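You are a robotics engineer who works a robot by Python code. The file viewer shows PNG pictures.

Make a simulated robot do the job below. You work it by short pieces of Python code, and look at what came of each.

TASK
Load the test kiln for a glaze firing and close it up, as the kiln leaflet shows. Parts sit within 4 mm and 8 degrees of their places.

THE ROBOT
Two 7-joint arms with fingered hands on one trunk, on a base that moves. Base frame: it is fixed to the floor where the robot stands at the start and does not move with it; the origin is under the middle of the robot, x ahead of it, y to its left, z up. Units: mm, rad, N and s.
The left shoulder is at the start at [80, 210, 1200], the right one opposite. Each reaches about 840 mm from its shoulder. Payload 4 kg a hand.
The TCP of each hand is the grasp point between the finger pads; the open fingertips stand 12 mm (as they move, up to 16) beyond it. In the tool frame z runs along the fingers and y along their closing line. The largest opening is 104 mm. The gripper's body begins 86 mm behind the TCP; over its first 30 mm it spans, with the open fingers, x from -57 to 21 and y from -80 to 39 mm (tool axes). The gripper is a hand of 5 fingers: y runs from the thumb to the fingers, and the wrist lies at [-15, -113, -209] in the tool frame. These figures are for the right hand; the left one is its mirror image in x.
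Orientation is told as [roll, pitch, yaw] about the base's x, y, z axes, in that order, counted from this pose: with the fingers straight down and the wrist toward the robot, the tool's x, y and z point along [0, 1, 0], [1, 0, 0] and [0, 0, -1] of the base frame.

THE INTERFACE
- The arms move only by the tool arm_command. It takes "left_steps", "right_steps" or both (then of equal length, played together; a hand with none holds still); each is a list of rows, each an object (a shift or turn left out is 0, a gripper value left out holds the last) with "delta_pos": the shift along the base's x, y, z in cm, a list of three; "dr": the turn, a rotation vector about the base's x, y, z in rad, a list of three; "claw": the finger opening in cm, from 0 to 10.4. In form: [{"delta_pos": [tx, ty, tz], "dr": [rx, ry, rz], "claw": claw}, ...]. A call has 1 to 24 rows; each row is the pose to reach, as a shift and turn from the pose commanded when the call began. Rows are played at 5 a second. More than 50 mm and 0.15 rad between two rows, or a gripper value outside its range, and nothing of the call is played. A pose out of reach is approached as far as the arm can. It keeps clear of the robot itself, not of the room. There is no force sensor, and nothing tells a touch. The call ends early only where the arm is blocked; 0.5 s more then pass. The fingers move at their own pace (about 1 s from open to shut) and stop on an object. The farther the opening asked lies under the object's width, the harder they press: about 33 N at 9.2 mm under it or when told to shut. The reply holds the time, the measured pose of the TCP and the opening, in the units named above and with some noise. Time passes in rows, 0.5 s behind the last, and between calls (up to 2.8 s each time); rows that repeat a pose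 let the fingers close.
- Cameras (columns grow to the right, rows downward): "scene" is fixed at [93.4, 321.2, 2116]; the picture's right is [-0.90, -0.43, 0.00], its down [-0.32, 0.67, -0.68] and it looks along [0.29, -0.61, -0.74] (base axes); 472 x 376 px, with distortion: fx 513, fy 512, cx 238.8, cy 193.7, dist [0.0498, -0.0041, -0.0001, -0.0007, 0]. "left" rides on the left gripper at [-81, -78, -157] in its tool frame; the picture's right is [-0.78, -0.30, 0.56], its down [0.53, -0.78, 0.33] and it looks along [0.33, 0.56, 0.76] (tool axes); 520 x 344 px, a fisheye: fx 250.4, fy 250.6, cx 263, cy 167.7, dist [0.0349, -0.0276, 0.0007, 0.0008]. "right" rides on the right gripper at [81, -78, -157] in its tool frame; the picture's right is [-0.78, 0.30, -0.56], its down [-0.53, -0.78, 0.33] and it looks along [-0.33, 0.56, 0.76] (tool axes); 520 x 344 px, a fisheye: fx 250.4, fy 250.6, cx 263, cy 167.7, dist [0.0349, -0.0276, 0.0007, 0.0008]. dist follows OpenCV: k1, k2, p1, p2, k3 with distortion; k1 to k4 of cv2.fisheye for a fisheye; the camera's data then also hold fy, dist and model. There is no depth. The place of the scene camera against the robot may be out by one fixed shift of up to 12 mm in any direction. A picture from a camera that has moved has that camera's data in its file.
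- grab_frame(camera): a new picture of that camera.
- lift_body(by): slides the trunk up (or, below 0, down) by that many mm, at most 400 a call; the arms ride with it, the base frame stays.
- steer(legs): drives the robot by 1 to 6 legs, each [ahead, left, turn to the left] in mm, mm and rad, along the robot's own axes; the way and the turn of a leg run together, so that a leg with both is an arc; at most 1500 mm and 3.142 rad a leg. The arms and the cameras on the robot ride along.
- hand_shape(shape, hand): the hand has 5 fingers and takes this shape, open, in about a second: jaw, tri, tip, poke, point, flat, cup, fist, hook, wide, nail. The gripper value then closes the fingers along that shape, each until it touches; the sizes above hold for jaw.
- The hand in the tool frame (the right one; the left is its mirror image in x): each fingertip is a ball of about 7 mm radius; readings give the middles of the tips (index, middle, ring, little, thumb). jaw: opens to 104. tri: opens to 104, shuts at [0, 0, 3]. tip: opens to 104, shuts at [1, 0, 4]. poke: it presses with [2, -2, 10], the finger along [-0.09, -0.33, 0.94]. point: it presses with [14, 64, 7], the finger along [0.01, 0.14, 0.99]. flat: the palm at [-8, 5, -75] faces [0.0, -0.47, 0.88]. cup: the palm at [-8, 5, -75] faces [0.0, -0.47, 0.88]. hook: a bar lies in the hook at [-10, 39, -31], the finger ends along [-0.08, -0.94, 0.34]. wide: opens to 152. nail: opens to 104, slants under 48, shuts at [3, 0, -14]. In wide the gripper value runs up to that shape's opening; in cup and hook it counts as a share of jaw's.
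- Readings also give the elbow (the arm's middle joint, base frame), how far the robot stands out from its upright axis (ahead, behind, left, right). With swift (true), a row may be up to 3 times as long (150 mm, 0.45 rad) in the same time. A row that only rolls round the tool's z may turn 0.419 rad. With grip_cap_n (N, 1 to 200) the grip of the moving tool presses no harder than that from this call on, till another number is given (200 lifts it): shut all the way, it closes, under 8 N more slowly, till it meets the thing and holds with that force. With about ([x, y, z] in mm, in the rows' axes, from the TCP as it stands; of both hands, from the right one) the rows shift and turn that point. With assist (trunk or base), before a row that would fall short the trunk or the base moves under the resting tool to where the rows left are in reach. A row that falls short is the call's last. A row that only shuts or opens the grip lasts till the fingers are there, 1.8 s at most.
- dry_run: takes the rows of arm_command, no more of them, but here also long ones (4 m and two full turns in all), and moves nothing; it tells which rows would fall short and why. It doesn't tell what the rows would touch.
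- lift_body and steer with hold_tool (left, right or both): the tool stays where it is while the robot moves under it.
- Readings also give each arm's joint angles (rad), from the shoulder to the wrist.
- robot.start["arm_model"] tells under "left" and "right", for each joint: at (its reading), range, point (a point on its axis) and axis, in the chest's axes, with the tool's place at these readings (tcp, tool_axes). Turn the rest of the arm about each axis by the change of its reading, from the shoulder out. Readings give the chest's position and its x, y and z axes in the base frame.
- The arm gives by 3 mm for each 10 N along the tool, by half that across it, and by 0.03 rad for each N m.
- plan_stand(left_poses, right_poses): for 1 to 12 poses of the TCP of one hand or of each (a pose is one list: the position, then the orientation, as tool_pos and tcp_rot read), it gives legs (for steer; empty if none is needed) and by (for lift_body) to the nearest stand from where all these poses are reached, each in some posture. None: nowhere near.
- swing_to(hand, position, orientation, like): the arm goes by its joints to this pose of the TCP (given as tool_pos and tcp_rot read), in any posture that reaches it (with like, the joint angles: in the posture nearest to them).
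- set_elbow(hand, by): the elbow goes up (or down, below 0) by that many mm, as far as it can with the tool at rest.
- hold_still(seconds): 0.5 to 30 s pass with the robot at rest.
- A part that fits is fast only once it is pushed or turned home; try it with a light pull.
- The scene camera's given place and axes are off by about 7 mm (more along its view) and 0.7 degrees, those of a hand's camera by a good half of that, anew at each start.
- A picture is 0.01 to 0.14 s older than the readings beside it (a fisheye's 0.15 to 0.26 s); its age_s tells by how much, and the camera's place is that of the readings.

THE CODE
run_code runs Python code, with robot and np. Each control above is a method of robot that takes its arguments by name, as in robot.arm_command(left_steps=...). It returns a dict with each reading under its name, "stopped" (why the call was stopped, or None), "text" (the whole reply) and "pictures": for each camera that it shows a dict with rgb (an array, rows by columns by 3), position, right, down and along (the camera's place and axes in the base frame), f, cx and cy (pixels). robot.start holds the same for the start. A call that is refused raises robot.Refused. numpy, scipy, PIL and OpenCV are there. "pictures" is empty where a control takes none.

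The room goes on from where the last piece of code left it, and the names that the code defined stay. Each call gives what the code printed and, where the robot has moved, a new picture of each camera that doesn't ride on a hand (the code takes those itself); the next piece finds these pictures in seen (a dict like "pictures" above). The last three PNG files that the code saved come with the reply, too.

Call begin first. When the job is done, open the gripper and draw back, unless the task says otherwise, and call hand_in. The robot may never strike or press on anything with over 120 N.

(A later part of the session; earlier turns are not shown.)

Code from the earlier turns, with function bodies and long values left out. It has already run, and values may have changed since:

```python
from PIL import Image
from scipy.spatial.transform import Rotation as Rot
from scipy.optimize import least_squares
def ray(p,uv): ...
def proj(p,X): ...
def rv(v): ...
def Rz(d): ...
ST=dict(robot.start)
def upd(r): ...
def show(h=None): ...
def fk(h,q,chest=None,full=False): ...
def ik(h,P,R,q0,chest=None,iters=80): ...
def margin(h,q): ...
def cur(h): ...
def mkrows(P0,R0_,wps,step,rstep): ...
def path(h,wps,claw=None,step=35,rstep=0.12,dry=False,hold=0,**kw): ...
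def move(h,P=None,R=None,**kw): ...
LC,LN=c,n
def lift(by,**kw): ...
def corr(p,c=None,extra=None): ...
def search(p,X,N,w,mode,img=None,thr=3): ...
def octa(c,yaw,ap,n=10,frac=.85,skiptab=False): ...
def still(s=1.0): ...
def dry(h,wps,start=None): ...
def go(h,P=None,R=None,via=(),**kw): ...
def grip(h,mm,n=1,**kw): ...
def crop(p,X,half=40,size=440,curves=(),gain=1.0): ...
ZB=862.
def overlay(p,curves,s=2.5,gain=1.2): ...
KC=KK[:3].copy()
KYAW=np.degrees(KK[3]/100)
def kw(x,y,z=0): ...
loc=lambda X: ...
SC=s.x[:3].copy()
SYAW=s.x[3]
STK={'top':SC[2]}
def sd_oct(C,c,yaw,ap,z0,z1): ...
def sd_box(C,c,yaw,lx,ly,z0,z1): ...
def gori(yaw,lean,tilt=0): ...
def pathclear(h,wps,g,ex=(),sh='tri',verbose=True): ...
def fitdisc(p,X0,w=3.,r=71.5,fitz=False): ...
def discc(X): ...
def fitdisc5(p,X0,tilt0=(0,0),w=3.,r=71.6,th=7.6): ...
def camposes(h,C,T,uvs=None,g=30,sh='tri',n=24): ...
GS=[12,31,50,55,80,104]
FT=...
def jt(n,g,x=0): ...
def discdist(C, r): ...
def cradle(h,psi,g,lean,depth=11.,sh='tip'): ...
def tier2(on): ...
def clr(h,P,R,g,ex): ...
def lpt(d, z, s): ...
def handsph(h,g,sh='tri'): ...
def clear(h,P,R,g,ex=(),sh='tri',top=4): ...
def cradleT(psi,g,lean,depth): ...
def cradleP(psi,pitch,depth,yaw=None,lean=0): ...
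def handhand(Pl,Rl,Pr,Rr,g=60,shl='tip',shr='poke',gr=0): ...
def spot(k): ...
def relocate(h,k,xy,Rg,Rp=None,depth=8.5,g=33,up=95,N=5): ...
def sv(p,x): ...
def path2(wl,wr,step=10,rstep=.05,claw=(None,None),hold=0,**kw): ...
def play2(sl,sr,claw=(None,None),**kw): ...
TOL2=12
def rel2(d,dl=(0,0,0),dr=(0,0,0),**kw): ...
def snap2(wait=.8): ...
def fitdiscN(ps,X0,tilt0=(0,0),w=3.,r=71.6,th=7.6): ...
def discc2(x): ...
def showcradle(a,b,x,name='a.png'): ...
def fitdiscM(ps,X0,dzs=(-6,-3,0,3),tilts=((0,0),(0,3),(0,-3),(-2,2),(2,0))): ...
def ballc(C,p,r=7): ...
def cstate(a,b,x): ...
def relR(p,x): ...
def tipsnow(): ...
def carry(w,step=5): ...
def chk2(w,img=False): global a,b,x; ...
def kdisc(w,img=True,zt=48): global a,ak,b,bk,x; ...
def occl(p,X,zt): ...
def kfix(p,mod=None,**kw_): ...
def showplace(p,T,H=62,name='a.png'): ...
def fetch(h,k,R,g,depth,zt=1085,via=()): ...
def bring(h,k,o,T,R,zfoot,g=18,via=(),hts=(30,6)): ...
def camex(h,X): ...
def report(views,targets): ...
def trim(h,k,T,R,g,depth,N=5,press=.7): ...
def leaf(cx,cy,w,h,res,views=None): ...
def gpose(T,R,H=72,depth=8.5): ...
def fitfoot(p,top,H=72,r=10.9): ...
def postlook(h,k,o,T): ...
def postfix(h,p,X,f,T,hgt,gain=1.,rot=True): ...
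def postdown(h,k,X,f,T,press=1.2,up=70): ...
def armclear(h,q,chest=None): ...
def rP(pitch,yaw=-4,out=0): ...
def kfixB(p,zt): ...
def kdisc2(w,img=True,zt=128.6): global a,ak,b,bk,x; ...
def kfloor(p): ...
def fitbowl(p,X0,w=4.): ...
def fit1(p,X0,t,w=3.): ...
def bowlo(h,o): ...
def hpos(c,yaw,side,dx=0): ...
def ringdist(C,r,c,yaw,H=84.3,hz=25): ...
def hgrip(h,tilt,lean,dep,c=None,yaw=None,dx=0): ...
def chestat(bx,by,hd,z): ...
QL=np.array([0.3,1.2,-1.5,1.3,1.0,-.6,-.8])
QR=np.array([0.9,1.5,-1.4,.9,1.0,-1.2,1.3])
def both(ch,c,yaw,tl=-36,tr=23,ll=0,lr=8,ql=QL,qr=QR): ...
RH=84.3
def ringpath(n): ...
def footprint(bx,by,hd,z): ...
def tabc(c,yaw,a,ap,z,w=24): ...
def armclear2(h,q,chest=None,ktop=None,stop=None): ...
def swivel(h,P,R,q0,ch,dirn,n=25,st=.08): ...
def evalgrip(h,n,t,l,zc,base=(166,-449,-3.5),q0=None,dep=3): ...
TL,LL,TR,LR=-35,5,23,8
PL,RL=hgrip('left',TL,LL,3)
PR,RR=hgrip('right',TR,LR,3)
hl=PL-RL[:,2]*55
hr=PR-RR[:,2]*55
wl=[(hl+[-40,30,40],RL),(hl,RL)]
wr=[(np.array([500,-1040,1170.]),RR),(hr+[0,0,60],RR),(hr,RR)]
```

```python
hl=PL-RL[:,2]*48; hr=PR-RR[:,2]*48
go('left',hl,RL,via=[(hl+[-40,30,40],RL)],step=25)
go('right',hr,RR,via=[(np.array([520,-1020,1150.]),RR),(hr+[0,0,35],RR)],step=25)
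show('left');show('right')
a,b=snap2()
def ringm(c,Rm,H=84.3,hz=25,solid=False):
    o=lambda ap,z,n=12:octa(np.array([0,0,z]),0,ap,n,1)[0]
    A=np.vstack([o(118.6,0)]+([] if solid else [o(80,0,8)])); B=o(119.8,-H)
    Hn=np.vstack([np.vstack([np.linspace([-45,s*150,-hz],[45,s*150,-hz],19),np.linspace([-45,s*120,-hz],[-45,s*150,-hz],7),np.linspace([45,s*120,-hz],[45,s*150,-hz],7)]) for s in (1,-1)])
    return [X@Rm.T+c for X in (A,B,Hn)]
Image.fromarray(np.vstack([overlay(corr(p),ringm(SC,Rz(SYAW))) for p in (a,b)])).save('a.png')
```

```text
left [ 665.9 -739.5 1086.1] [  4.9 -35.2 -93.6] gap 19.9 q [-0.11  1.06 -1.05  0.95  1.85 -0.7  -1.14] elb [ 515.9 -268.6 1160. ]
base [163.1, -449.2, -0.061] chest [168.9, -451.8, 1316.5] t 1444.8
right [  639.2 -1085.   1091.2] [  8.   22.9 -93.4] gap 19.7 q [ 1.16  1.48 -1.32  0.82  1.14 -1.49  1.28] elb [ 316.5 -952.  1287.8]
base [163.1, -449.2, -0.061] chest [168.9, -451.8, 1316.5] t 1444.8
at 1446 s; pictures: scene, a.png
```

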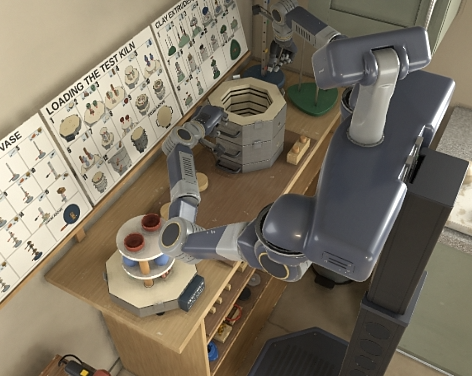

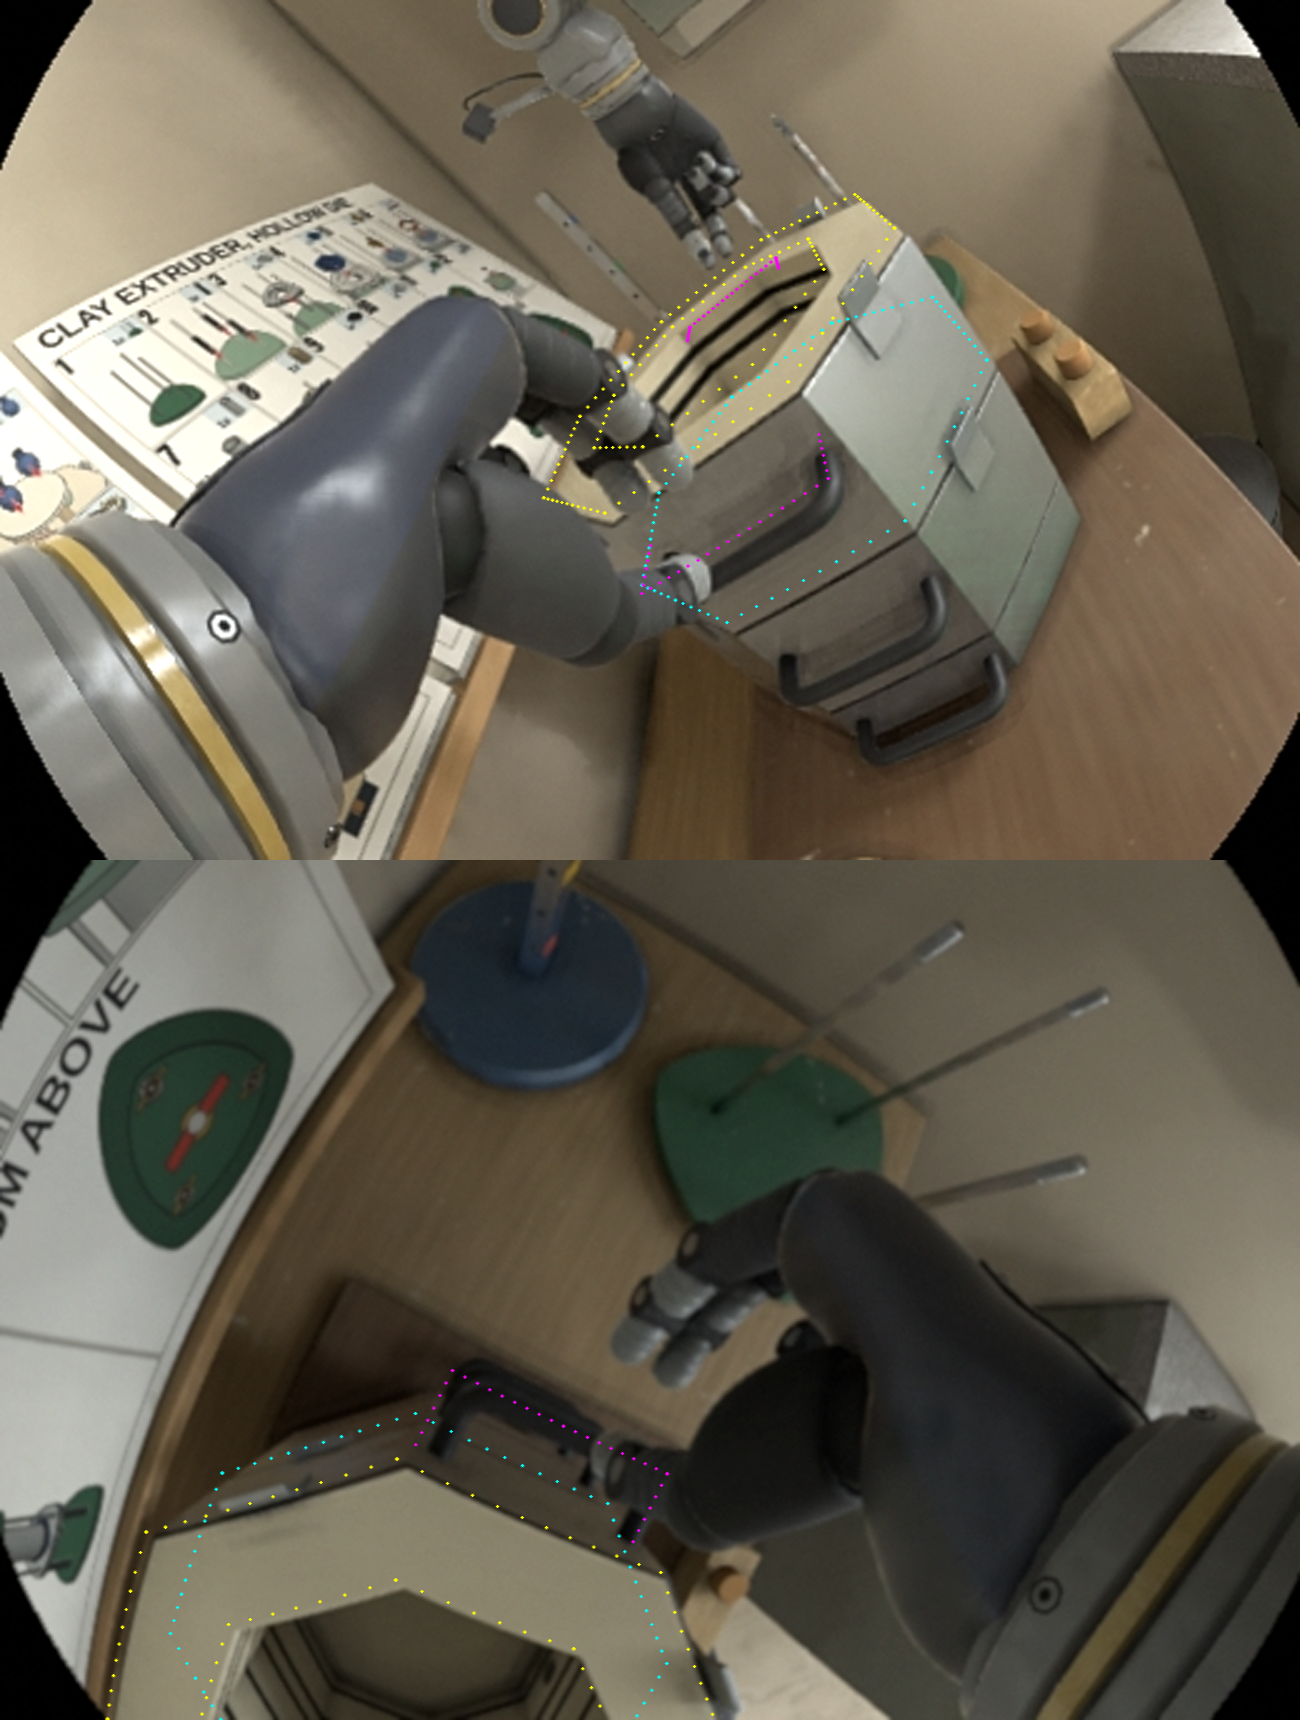

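```python
def handmask2(p,X):
    """points hidden by either hand's sphere model"""
    q=corr(p); ok=np.ones(len(X),bool); C0=q['position']; d=X-C0; D=np.linalg.norm(d,axis=1); d=d/D[:,None]
    for h,(P,R) in HP.items():
        S=handsph(h,HG[h],'tri')[:-2]; C=S[:,:3]@R.T+P-C0; t=d@C.T; dist=np.sqrt(np.maximum((C*C).sum(1)-t*t,0))
        ok&=~(((dist<S[:,3]+3)&(t>20)&(t<D[:,None])).any(1))
    return ok
def ringfeat(cam,c,Rm,H=84.3,solid=False,seam=True):
    F=[]; cl=(cam-c)@Rm; z=np.array([0,0,1.])
    X,N=octa(np.zeros(3),0,118.6,12,.9,True); T=np.cross(z,N)
    if cl[2]>8:
        F.append((X,N,T,'down'))
        if not solid and cl[2]>60:
            Xi,Ni=octa(np.zeros(3),0,RIN[0],6,.8); F.append((Xi,Ni,np.cross(z,Ni),'up'))
    Xb,Nb=octa(np.array([0,0,-H]),0,119.8,12,.9,True); v=((cl-Xb)*Nb).sum(1)/np.linalg.norm(cl-Xb,axis=1)>.25
    if v.any(): F.append((Xb[v],np.tile(-z,(v.sum(),1)),np.cross(z,Nb[v]),'ridge' if seam else 'abs'))
    for k in range(8):
        a0=k*np.pi/4; n0=np.array([np.cos(a0),np.sin(a0),0]); n1=Rz(45)@n0; Xc=(Rz(22.5)@n0)*119.8/np.cos(np.pi/8)
        s0,s1=[(cl-Xc)@n/np.linalg.norm(cl-Xc) for n in (n0,n1)]
        if max(s0,s1)>.25 and abs(min(s0,s1))>.1:
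            Xv=Xc+np.linspace(-6,-H+6,7)[:,None]*z; nn=np.cross(z,Xc-cl); nn/=np.linalg.norm(nn); F.append((Xv,np.tile(nn,(7,1)),np.tile(z,(7,1)),'abs'))
    return F
RIN=[80.]
def fitring(ps,c0,R0r,H=84.3,solid=False,seam=True,ws=(6,3,1.5,1.5),pr=(.02,.02,.02,.05,.05,.05),hide=None):
    global HP,HG
    HP={p['h']:p['T'] for p in ps}; HG={h:max(ST[h+'_finger_gap'],10) for h in HP}
    x=np.zeros(6); qs=[corr(p) for p in ps]; po=lambda y:(c0+y[:3],rv(np.radians(y[3:]))@R0r)
    for w in ws:
        c,Rm=po(x); ob=[]
        for p,q in zip(ps,qs):
            for X,N,T,md in ringfeat(q['position'],c,Rm,H,solid,seam):
                Xw=X@Rm.T+c; m_,n_,ok=search(q,Xw,(N@Rm.T,T@Rm.T),w,md,thr=4); ok&=handmask2(p,Xw)&((Xw-q['position'])@q['along']>0)
                if hide is not None: ok&=hide(q,Xw)
                ob.append((q,X[ok],m_[ok],n_[ok],p['h']))
        def g(y):
            c,Rm=po(y); return np.r_[np.concatenate([((proj(q,X@Rm.T+c)-m_)*n_).sum(1) for q,X,m_,n_,_ in ob if len(X)]),y*np.array(pr)]
        s=least_squares(g,x,loss='cauchy',f_scale=.5 if w<2 else 1.); x=s.x
    c,Rm=po(x); return c,Rm,round(float(np.sqrt(np.median(s.fun**2))),2),[sum(len(o[1]) for o in ob if o[4]==p['h']) for p in ps]
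def eul(Rm): return Rot.from_matrix(Rm).as_euler('xyz',degrees=True).round(2)
for ps_ in ([a,b],[a],[b]):
    c_,Rm,e,n=fitring(ps_,SC,Rz(SYAW),pr=(.02,.02,.02,1,1,.05)); print((c_-SC).round(1),eul(Rm),e,n)
c_,Rm,e,n=fitring([a,b],SC,Rz(SYAW))
print((c_-SC).round(1),eul(Rm),e,n)
Image.fromarray(np.vstack([overlay(corr(p),ringm(c_,Rm)) for p in (a,b)])).save('a.png')
```

```text
[-1.8  4.7  0.2] [ 0.08 -0.05 -3.38] 0.13 [100, 46]
[-2.   4.5  0.1] [ 0.07 -0.   -3.51] 0.12 [101]
[-1.6  4.7  1.3] [ 0.68 -0.02 -3.54] 0.12 [46]
[-1.8  4.7  0.2] [ 0.08 -0.05 -3.37] 0.13 [100, 46]
at 1446 s; pictures: a.png
```

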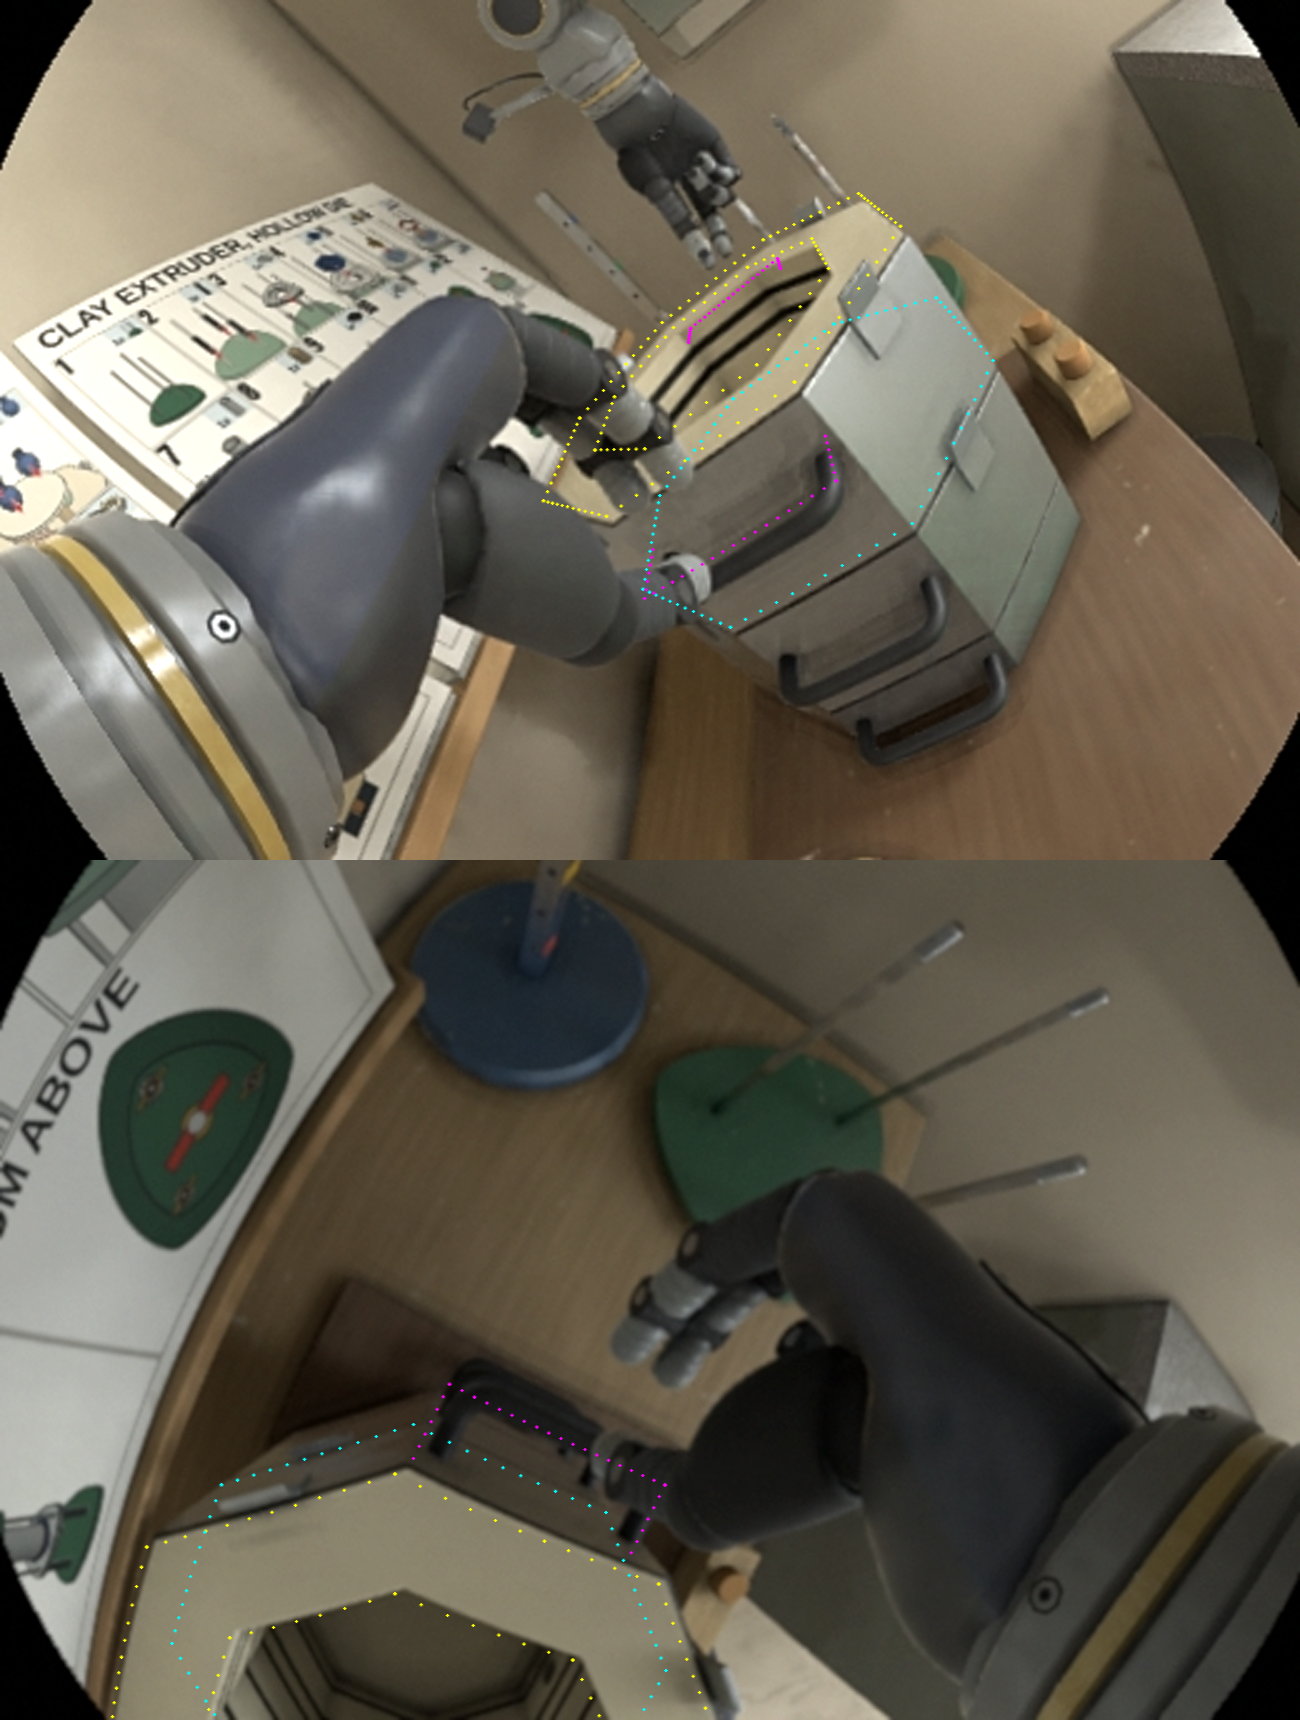

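```python
SC0,SYAW0=SC.copy(),SYAW; SC=c_.copy(); SYAW=float(eul(Rm)[2]); print(SC,SYAW)
def barlines(p,side,hy,hz,r,c=None,xs=np.linspace(-30,30,13)):
    c=SC if c is None else c; X=np.array([c+Rz(SYAW)@[s,side*hy,-hz] for s in xs]); d=X-corr(p)['position']; t=Rz(SYAW)@[1,0,0]; n=np.cross(t,d); n/=np.linalg.norm(n,axis=1)[:,None]
    return X,n,t
def fitbar(p,side,hy,hz,xs,c=None):
    q=corr(p); X,n,t=barlines(p,side,hy,hz,6,c,xs); o=[]
    for s in (1,-1):
        m_,n_,ok=search(q,X+s*n*5.5,(s*n,np.tile(t,(len(X),1))),3.5,'up',thr=2)
        d=np.array([ray(q,u) for u in m_]); off=[]
        for di,Xi,ni in zip(d,X,n):
            lam=np.linalg.norm(Xi-q['position']); off.append((q['position']+di*lam-Xi)@ni)
        o.append(np.median(np.array(off)[ok]) if ok.any() else np.nan)
    return np.round(o,1),(Rz(-SYAW)@n.mean(0)).round(2)
print('L top',fitbar(a,1,150,25,np.linspace(-30,0,7)))
print('L mid',fitbar(a,1,150,25+84.3,np.linspace(-28,28,9)))
print('L lid',fitbar(a,1,150,1070.8-893,np.linspace(-28,28,9)))
print('R top',fitbar(b,-1,150,25,np.linspace(0,28,7)))
hc=ringm(SC,Rz(SYAW))
Image.fromarray(np.hstack([crop(corr(a),hpos(SC,SYAW,1)+[-10,0,-30],100,750,hc,1.4),crop(corr(b),hpos(SC,SYAW,-1)+[10,15,0],75,750,hc,2.2)])).save('a.png')
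```

```text
[ 656.7  -911.63 1070.99] -3.37
L top (array([ 7.6, -5.4]), array([-0.  ,  0.55, -0.83]))
L mid (array([ 6.6, -2.3]), array([ 0.  ,  0.75, -0.66]))
L lid (array([ 8.7, -8.4]), array([-0.  ,  0.84, -0.54]))
R top (array([ 6.6, -3.9]), array([-0.  ,  1.  ,  0.09]))
at 1446 s; pictures: a.png
```

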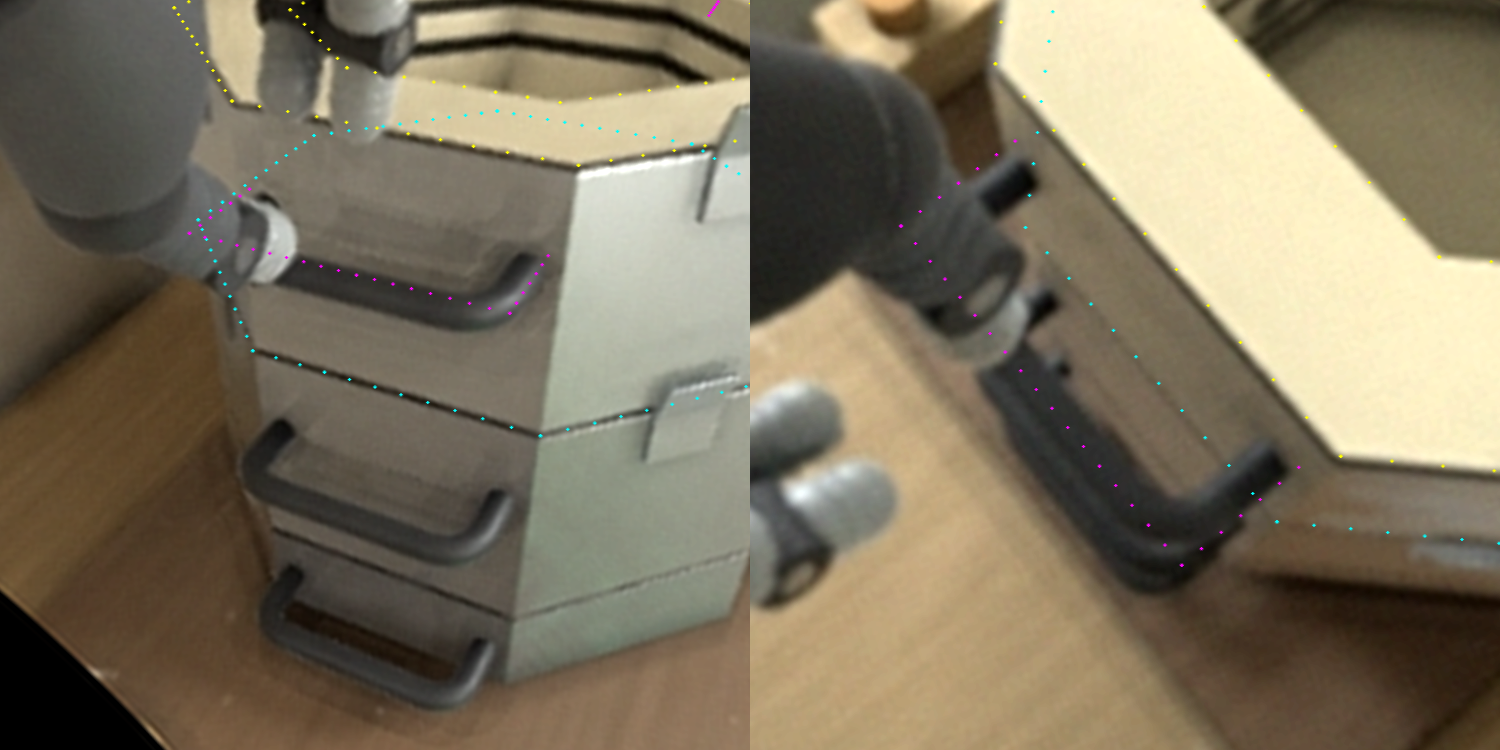

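```python
HY,HZ=149.3,28.5
def hpos(c,yaw,side,dx=0): return np.array(c,float)+Rz(yaw)@np.array([dx,side*HY,-HZ])
def ringm(c,Rm,H=84.3,hz=None,solid=False):
    hz=HZ if hz is None else hz
    o=lambda ap,z,n=12:octa(np.array([0,0,z]),0,ap,n,1)[0]
    A=np.vstack([o(118.6,0)]+([] if solid else [o(80,0,8)])); B=o(119.8,-H)
    Hn=np.vstack([np.vstack([np.linspace([-32,s*HY,-hz],[32,s*HY,-hz],15),np.linspace([-40,s*120,-hz],[-40,s*141,-hz],5),np.linspace([40,s*120,-hz],[40,s*141,-hz],5)]) for s in (1,-1)])
    return [X@Rm.T+c for X in (A,B,Hn)]
def barrel(p,c,Rm,side,hz=None):
    """bar centre at the hand, in the tool frame; jacket gap"""
    P,R=p['T']; X=c+Rm@[0,side*HY,-(HZ if hz is None else hz)]
    S=handsph(p['h'],max(ST[p['h']+'_finger_gap'],10),'tri'); C=(S[:,:3]@R.T+P-c)@Rm
    return ((X-P)@R).round(1),round(float((sd_oct(C,np.zeros(3),0,119.8,-300,0)-S[:,3]).min()),1)
def lookgrip(c0,R0r,H=84.3,solid=False,seam=True,hz=None,img=True,ws=(4,2,1.5),hide=None):
    global a,b
    a,b=snap2(); kw_=dict(H=H,solid=solid,seam=seam,ws=ws,hide=hide)
    c,Rm,e,n=fitring([a,b],c0,R0r,**kw_); print('ring',c.round(1),eul(Rm),e,n); out={}
    for p,s in ((a,1),(b,-1)):
        c1,R1,e,n=fitring([p],c,Rm,pr=(.1,.1,.3,2,2,1),**dict(kw_,ws=(2,1.5))); out[p['h']]=barrel(p,c1,R1,s,hz)[0]
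        print('  ',p['h'],(c1-c).round(1),'bar in tool, jacket gap',*barrel(p,c1,R1,s,hz),'dev',(p['T'][0]-cur(p['h'])[0]).round(1),'gap',ST[p['h']+'_finger_gap'],np.array(ST[p['h']+'_fingertips'])[[0,1,4]].tolist())
    if img:
        hc=ringm(c,Rm,H,hz,solid); z_=HZ if hz is None else hz
        Image.fromarray(np.hstack([crop(corr(a),c+Rm@[-5,HY-10,-z_],70,700,hc,1.4),crop(corr(b),c+Rm@[5,-HY+10,-z_],70,700,hc,2.2)])).save('a.png')
    return c,Rm,out
def tweak(out,back,g=.8,want=(0,-.5,.3)):
    d={}
    for h in out:
        e=out[h]-(np.array(want)+[0,0,back]); d[h]=cur(h)[1]@e*g
    return d
PL,RL=hgrip('left',TL,LL,3); PR,RR=hgrip('right',TR,LR,3)
path2([(PL-RL[:,2]*18,RL)],[(PR-RR[:,2]*18,RR)],step=6)
c_,Rm,out=lookgrip(SC,Rz(SYAW))
```

```text
ring [ 657.  -911.7 1071.5] [ 0.07  0.03 -3.4 ] 0.13 [96, 40]
   left [-0.1  0.3  0.1] bar in tool, jacket gap [ 0.4 -0.7 19.3] 13.8 dev [-0.2  0.8  1.7] gap 19.9 [[-9.2, 17.2, 4.4], [9.4, 17.5, 3.9], [0.3, -18.4, 2.7]]
   right [ 0.1  0.1 -0.1] bar in tool, jacket gap [-0.1 -0.2 19.5] 11.7 dev [-0.   0.1  1. ] gap 19.7 [[8.9, 17.0, 4.7], [-9.1, 16.8, 3.6], [-0.2, -17.8, 2.6]]
at 1448 s; pictures: scene, a.png
```

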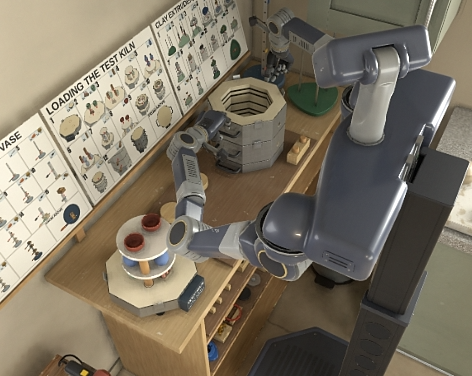

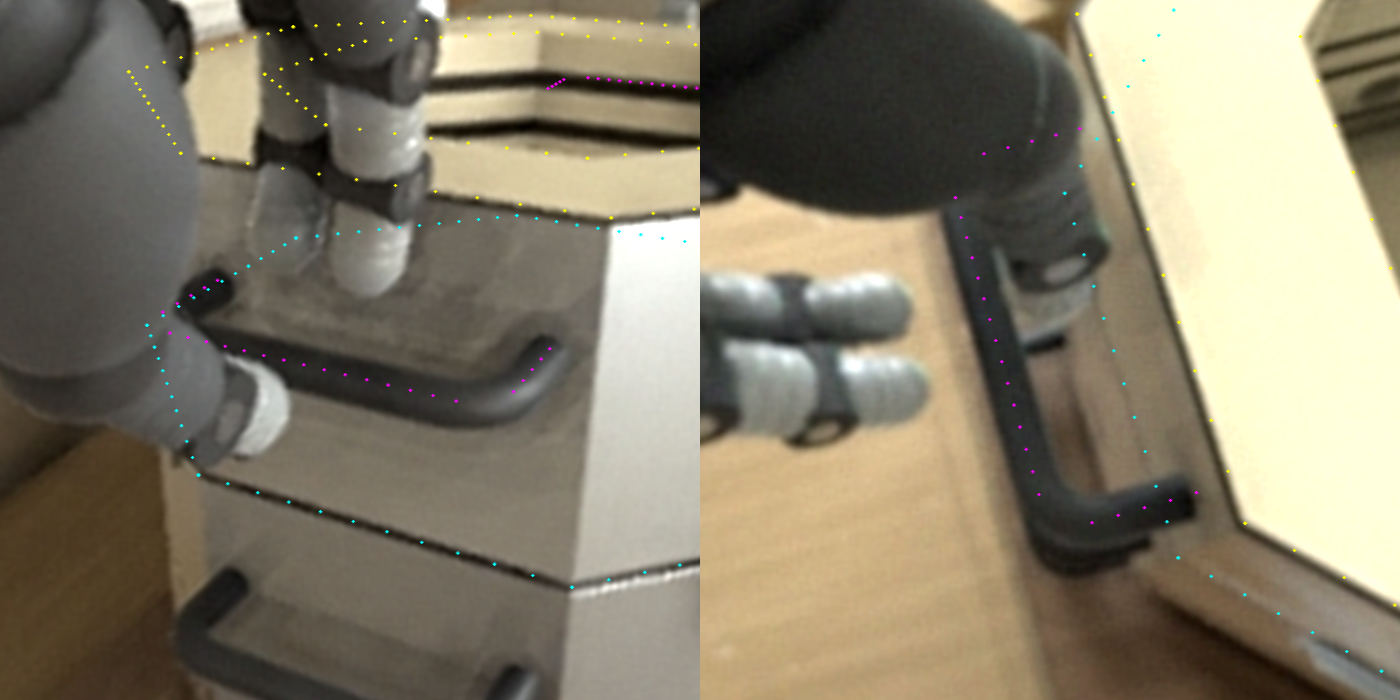

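```python
d=tweak(out,18)
path2([(PL+d['left'],RL)],[(PR+d['right'],RR)],step=3)
c_,Rm,out=lookgrip(SC,Rz(SYAW))
```

```text
ring [ 656.7 -911.1 1071.3] [-0.02 -0.07 -3.36] 0.15 [73, 35]
   left [ 0.1 -0.  -0.1] bar in tool, jacket gap [-0.1 -0.3  0.7] 1.6 dev [-0.3  1.2  1.1] gap 19.9 [[-9.2, 17.2, 4.4], [9.4, 17.5, 3.9], [0.3, -18.4, 2.7]]
   right [ 0.2 -0.3  1.3] bar in tool, jacket gap [-0.9  0.4 -0.5] 1.7 dev [0.8 1.2 2. ] gap 19.6 [[8.9, 17.0, 4.7], [-9.1, 16.8, 3.6], [-0.2, -17.8, 2.6]]
at 1452 s; pictures: scene, a.png
```

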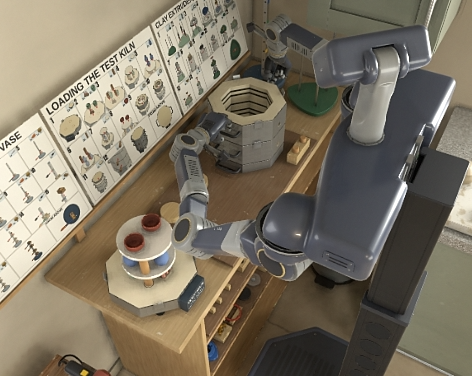

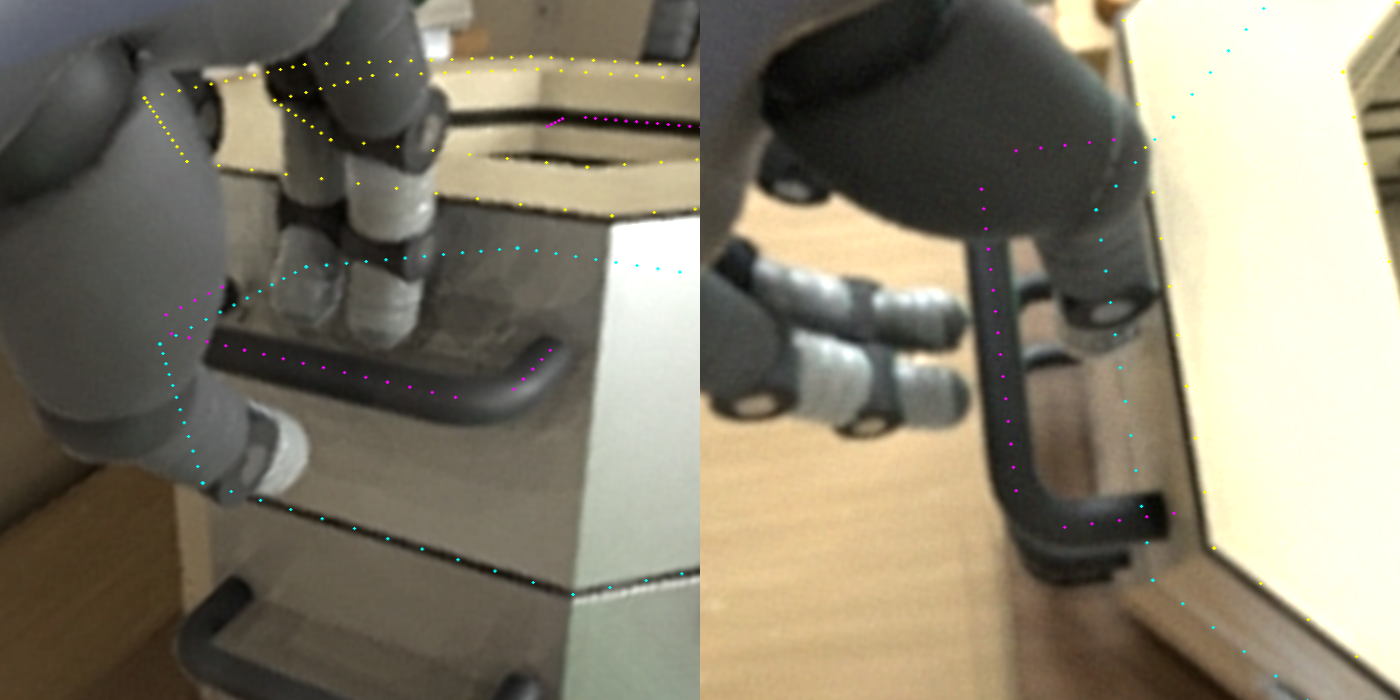

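```python
def grip2(mm,**kw_):
    return upd(robot.arm_command(left_steps=[{'claw':mm/10}],right_steps=[{'claw':mm/10}],**kw_))
grip2(0,grip_cap_n=200); still(1.5)
c_,Rm,out=lookgrip(SC,Rz(SYAW),img=False)
TOL2_old=TOL2; print(TOL2); TOL2=12
rel2((0,0,10),step=2)
c_,Rm,out=lookgrip(SC+[0,0,7],Rz(SYAW),seam=False)
```

```text
ring [ 657.2 -913.3 1072.8] [-0.78  0.19 -2.94] 0.31 [74, 35]
   left [-0.1  2.   0.6] bar in tool, jacket gap [-1.1 -1.6 -0.7] 2.0 dev [-0.4 -1.2  1.3] gap 1.3 [[-10.9, 8.8, 5.1], [7.9, 9.8, 4.1], [-0.8, -8.0, 2.3]]
   right [ 0.4 -0.   0.2] bar in tool, jacket gap [  0.1   2.1 -10.7] -1.1 dev [ 2.7  4.4 -4.3] gap 0.0 [[7.9, 5.4, 4.0], [-8.5, 0.6, 0.8], [-0.2, -2.8, 1.1]]
12
ring [ 657.2 -914.8 1079.4] [-3.41 -0.25 -3.17] 0.23 [99, 34]
   left [-0.2 -2.5 -0.7] bar in tool, jacket gap [-0.4 -0.6 15.3] 10.5 dev [-0.2  1.2  1.6] gap 0.0 [[-9.4, 1.7, 3.7], [10.0, 3.0, 0.9], [-0.2, 1.9, -1.2]]
   right [0.2 0.1 0.3] bar in tool, jacket gap [  0.8   2.4 -11.6] -1.2 dev [ 1.6  2.8 -1.6] gap 0.0 [[9.2, 5.2, 3.8], [-9.2, 0.4, 0.1], [1.6, -3.5, 0.1]]
at 1458 s; pictures: scene, a.png
```

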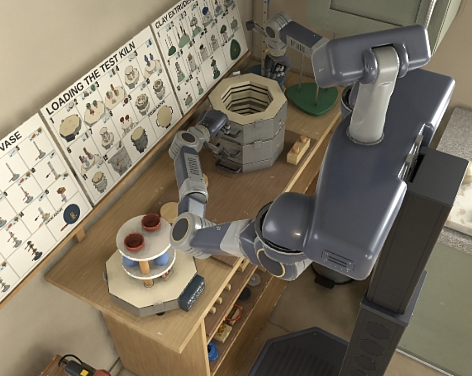

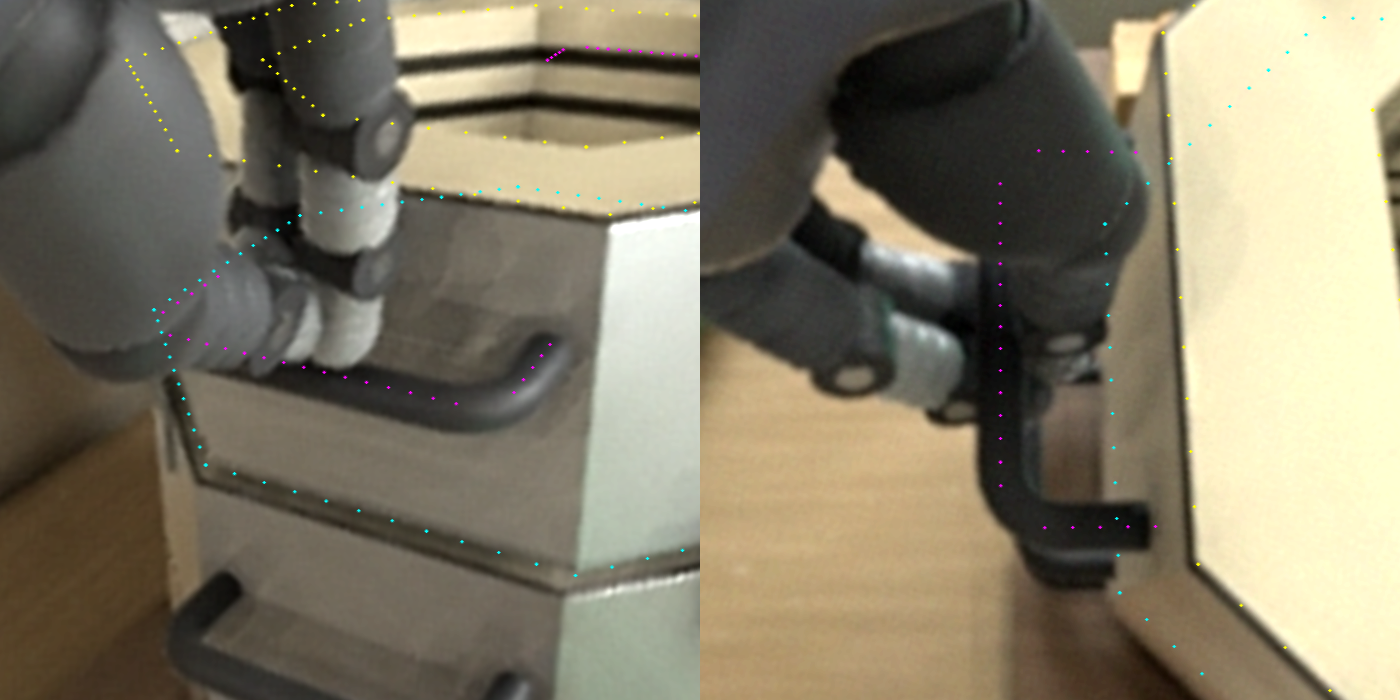

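```python
P,R=cur('right')
tgt=hpos(SC,SYAW,-1)-R@np.array([.8,2.2,-11.3])+[0,-.5,-1]
print(P,tgt)
move('right',tgt,R,step=2)
grip('left',21)
c_,Rm,out=lookgrip(SC,Rz(SYAW))
```

```text
[  647.91 -1061.1   1051.59] [  649.08 -1054.79  1031.95]
ring [ 656.9 -913.2 1071.3] [ 0.01 -0.08 -3.29] 0.22 [74, 30]
   left [0.9 0.8 0.2] bar in tool, jacket gap [-1.7 -4.9  9.3] 3.6 dev [0.4 1.3 1.4] gap 19.9 [[-8.3, 17.5, 3.1], [9.1, 16.6, 3.2], [-0.7, -20.0, 2.4]]
   right [-0.3 -0.3  0.5] bar in tool, jacket gap [  1.    2.9 -13.5] -3.2 dev [ 0.4  0.2 -0.2] gap 0.0 [[8.8, 3.7, 4.4], [-9.2, 0.4, 0.1], [1.6, -2.0, 0.9]]
at 1463 s; pictures: scene, a.png
```

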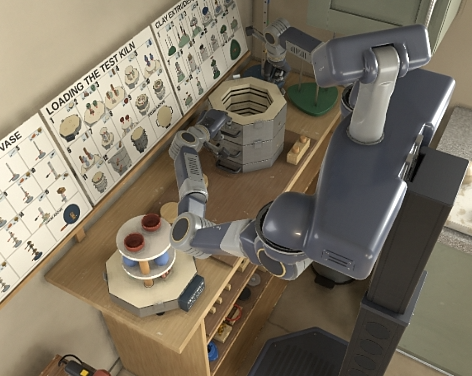

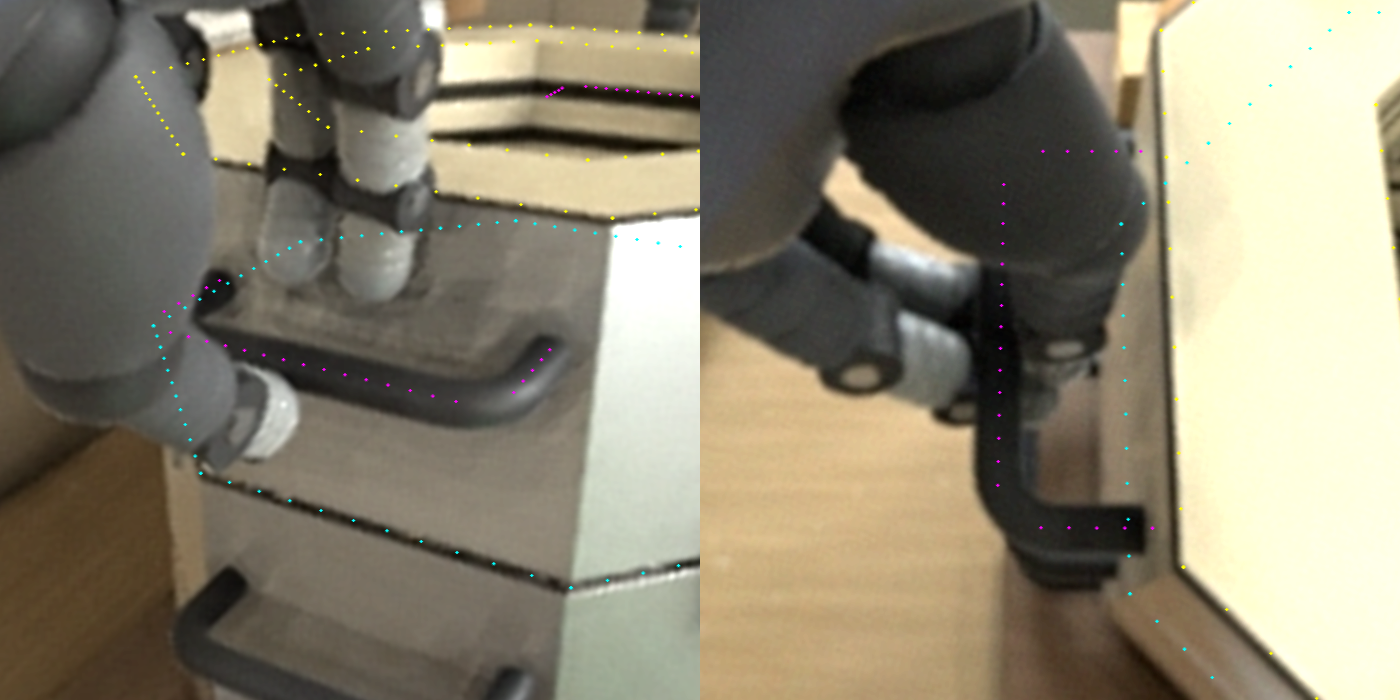

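```python
for tilt in (-30,-35,-42,-48):
    R=gori(SYAW-90,LL,tilt); row=[]
    for g,by_,bz in ((20,-.5,0),(15,0,-4),(15,1,-7),(10,2,-8),(4,2.5,-12),(0,2.5,-12)):
        P=hpos(SC,SYAW,1)-R@np.array([0,by_,bz]); S=handsph('left',g,'tri'); C=(S[:,:3]@R.T+P-SC)@Rz(SYAW)
        dj=sd_oct(C,np.zeros(3),0,119.8,-300,0)-S[:,3]; db=np.hypot(C[:,1]-HY,C[:,2]+HZ)-5-S[:,3]
        row.append((g,bz,round(float(dj.min()),1),int(dj.argmin()),round(float(db[:23].min()),1),round(float(db[23:].min()),1)))
    q,e,er=ik('left',P,R,ST['left_joint angles']); print(tilt,row,q.round(2),armclear2('left',q)[:2])
print(GS,FT)
```

```text
-30 [(20, 0, -0.9, 30, 5.3, 5.5), (15, -4, -0.9, 30, 4.7, 4.1), (15, -7, -1.5, 30, 6.9, 4.9), (10, -8, -0.2, 30, 7.0, 3.8), (4, -12, -1.7, 30, 9.2, 6.4), (0, -12, -1.7, 30, 9.2, 6.4)] [-0.28  1.06 -1.01  0.71  1.86 -0.69 -1.25] [(47, 'load'), (88, 'ledge')]
-35 [(20, 0, 0.9, 30, 5.3, 5.5), (15, -4, 0.6, 30, 4.7, 4.1), (15, -7, -0.3, 30, 6.9, 4.9), (10, -8, 0.8, 30, 7.0, 3.8), (4, -12, -1.1, 30, 9.2, 6.4), (0, -12, -1.1, 30, 9.2, 6.4)] [-0.28  1.01 -0.93  0.7   1.93 -0.69 -1.39] [(41, 'load'), (83, 'ledge')]
-42 [(20, 0, 3.7, 30, 5.3, 5.5), (15, -4, 2.8, 30, 4.7, 4.1), (15, -7, 1.6, 30, 6.9, 4.9), (10, -8, 2.5, 30, 7.0, 3.8), (4, -12, 0.2, 30, 9.2, 6.4), (0, -12, 0.2, 30, 9.2, 6.4)] [-0.31  0.94 -0.81  0.66  2.05 -0.72 -1.6 ] [(34, 'load'), (78, 'ledge')]
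-48 [(20, 0, 6.4, 30, 5.3, 5.5), (15, -4, 5.0, 30, 4.7, 4.1), (15, -7, 3.4, 30, 6.9, 4.9), (10, -8, 4.1, 30, 7.0, 3.8), (4, -12, 1.5, 30, 9.2, 6.4), (0, -12, 1.5, 30, 9.2, 6.4)] [-0.34  0.9  -0.7   0.61  2.16 -0.77 -1.78] [(32, 'load'), (76, 'ledge')]
[12, 31, 50, 55, 80, 104] {'tip': ([13, 21.7, 31.8, 34.2, 46.5, 58.5], [4.2, 3.8, 3.8, 3.8, 3.6, 3.0]), 'dip': ([26, 33, 41.5, 44, 52, 59], [-7, -7, -8, -8, -9, -10]), 'pip': ([33, 41, 46, 48, 51, 54], [-31, -32, -33, -33, -34, -35]), 'tt': ([-14, -22.5, -31.8, -34.5, -47, -59], [2.7, 2.7, 2.7, 2.5, 2.2, 1.7]), 'ip': ([-24, -31, -40, -42, -49, -55], [-15, -16, -17, -17, -17, -17]), 'mcp': ([-32, -39, -42, -43, -44, -46], [-52, -52, -52, -52, -52, -52])}
at 1463 s; pictures: none, as the robot has not moved
```

```python
TL=-39; RL=gori(SYAW-90,LL,TL); cB=np.array([656.9,-912.3,1071.3])
def gpos(c,side,R,by_,bz,yaw=None,hz=None): 
    X=hpos(c,SYAW if yaw is None else yaw,side)
    if hz is not None: X[2]=c[2]-hz
    return X-R@np.array([0,by_,bz])
devL=np.array([0,1.2,1.3])
move('left',gpos(cB,1,RL,-.5,14)-devL,RL,step=3,rstep=.02); grip('left',17)
c_,Rm,out=lookgrip(SC,Rz(SYAW),img=False)
eL=RL@(out['left']-[0,-.5,14])*.8; print(eL)
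path('left',[(gpos(cB,1,RL,-.5,0)-devL+eL,RL),(gpos(cB,1,RL,.5,-6.5)-devL+eL,RL)],step=2.5)
c_,Rm,out=lookgrip(SC,Rz(SYAW))
```

```text
ring [ 656.7 -912.9 1071.6] [-0.05  0.06 -2.98] 0.14 [67, 30]
   left [0.4 1.  0.4] bar in tool, jacket gap [-1.  -0.8 13.7] 13.1 dev [-0.6  1.4  2. ] gap 14.3 [[-7.9, 16.2, 4.2], [8.8, 15.5, 4.7], [-0.2, -16.0, 2.6]]
   right [-0.  -0.1  0.1] bar in tool, jacket gap [  1.1   2.7 -13.5] -3.0 dev [ 0.6  0.5 -0.3] gap 0.0 [[8.8, 3.7, 4.4], [-9.2, 0.4, 0.1], [1.6, -2.0, 0.9]]
[-0.8   0.34 -0.02]
ring [ 656.8 -912.9 1071.4] [-0.11  0.07 -2.82] 0.19 [72, 30]
   left [0.2 1.2 0.2] bar in tool, jacket gap [-0.6  0.5 -6.4] 1.0 dev [-0.4  1.7  1.6] gap 14.3 [[-7.9, 16.2, 4.2], [8.8, 15.5, 4.7], [-0.2, -16.0, 2.6]]
   right [ 0.1 -0.1  0.5] bar in tool, jacket gap [  0.9   2.6 -13.6] -2.9 dev [ 1.5  0.3 -0.1] gap 0.0 [[8.9, 4.1, 3.0], [-9.2, 0.4, 0.1], [1.6, -2.0, 0.9]]
at 1469 s; pictures: scene, a.png
```

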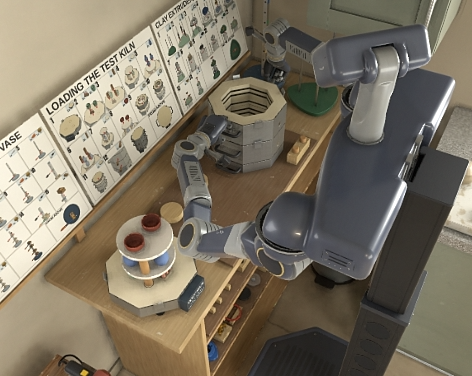

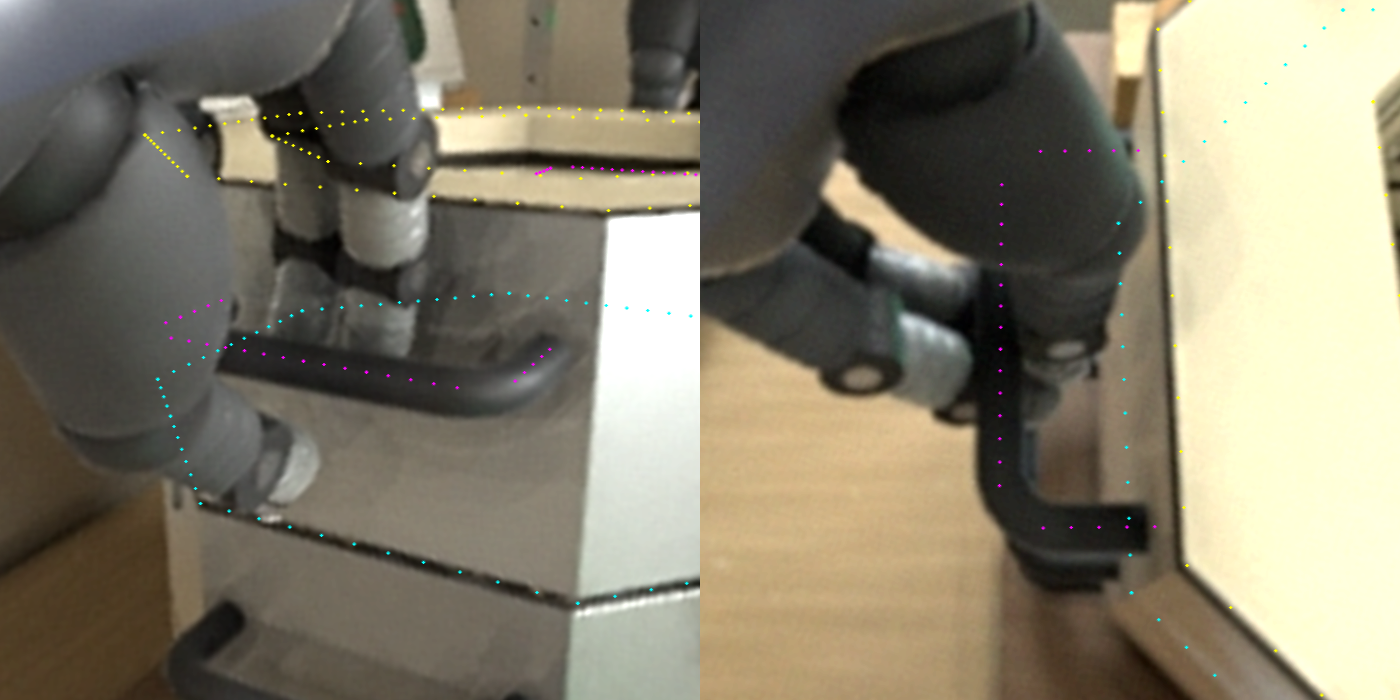

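```python
grip('left',7,grip_cap_n=200); still(.5)
P,R=cur('left'); move('left',P+R@np.array([0,-1.8,4.5]),R,step=1.5)
grip('left',0); still(2)
c_,Rm,out=lookgrip(SC,Rz(SYAW))
```

```text
ring [ 656.7 -911.6 1070.8] [-0.09  0.19 -2.63] 0.16 [71, 30]
   left [0.  0.6 0.2] bar in tool, jacket gap [ -0.9   3.3 -14.5] -1.2 dev [-0.5  0.8 -2.5] gap 0.0 [[-9.7, 4.9, 3.4], [10.0, 1.1, 1.7], [-1.2, 0.2, -0.4]]
   right [ 0.1 -0.1  0.3] bar in tool, jacket gap [  0.6   1.9 -13.6] -2.3 dev [ 2.   0.9 -1.2] gap 0.0 [[9.3, 2.9, 2.3], [-9.3, -0.8, 0.1], [0.2, -2.6, 1.6]]
at 1477 s; pictures: scene, a.png
```

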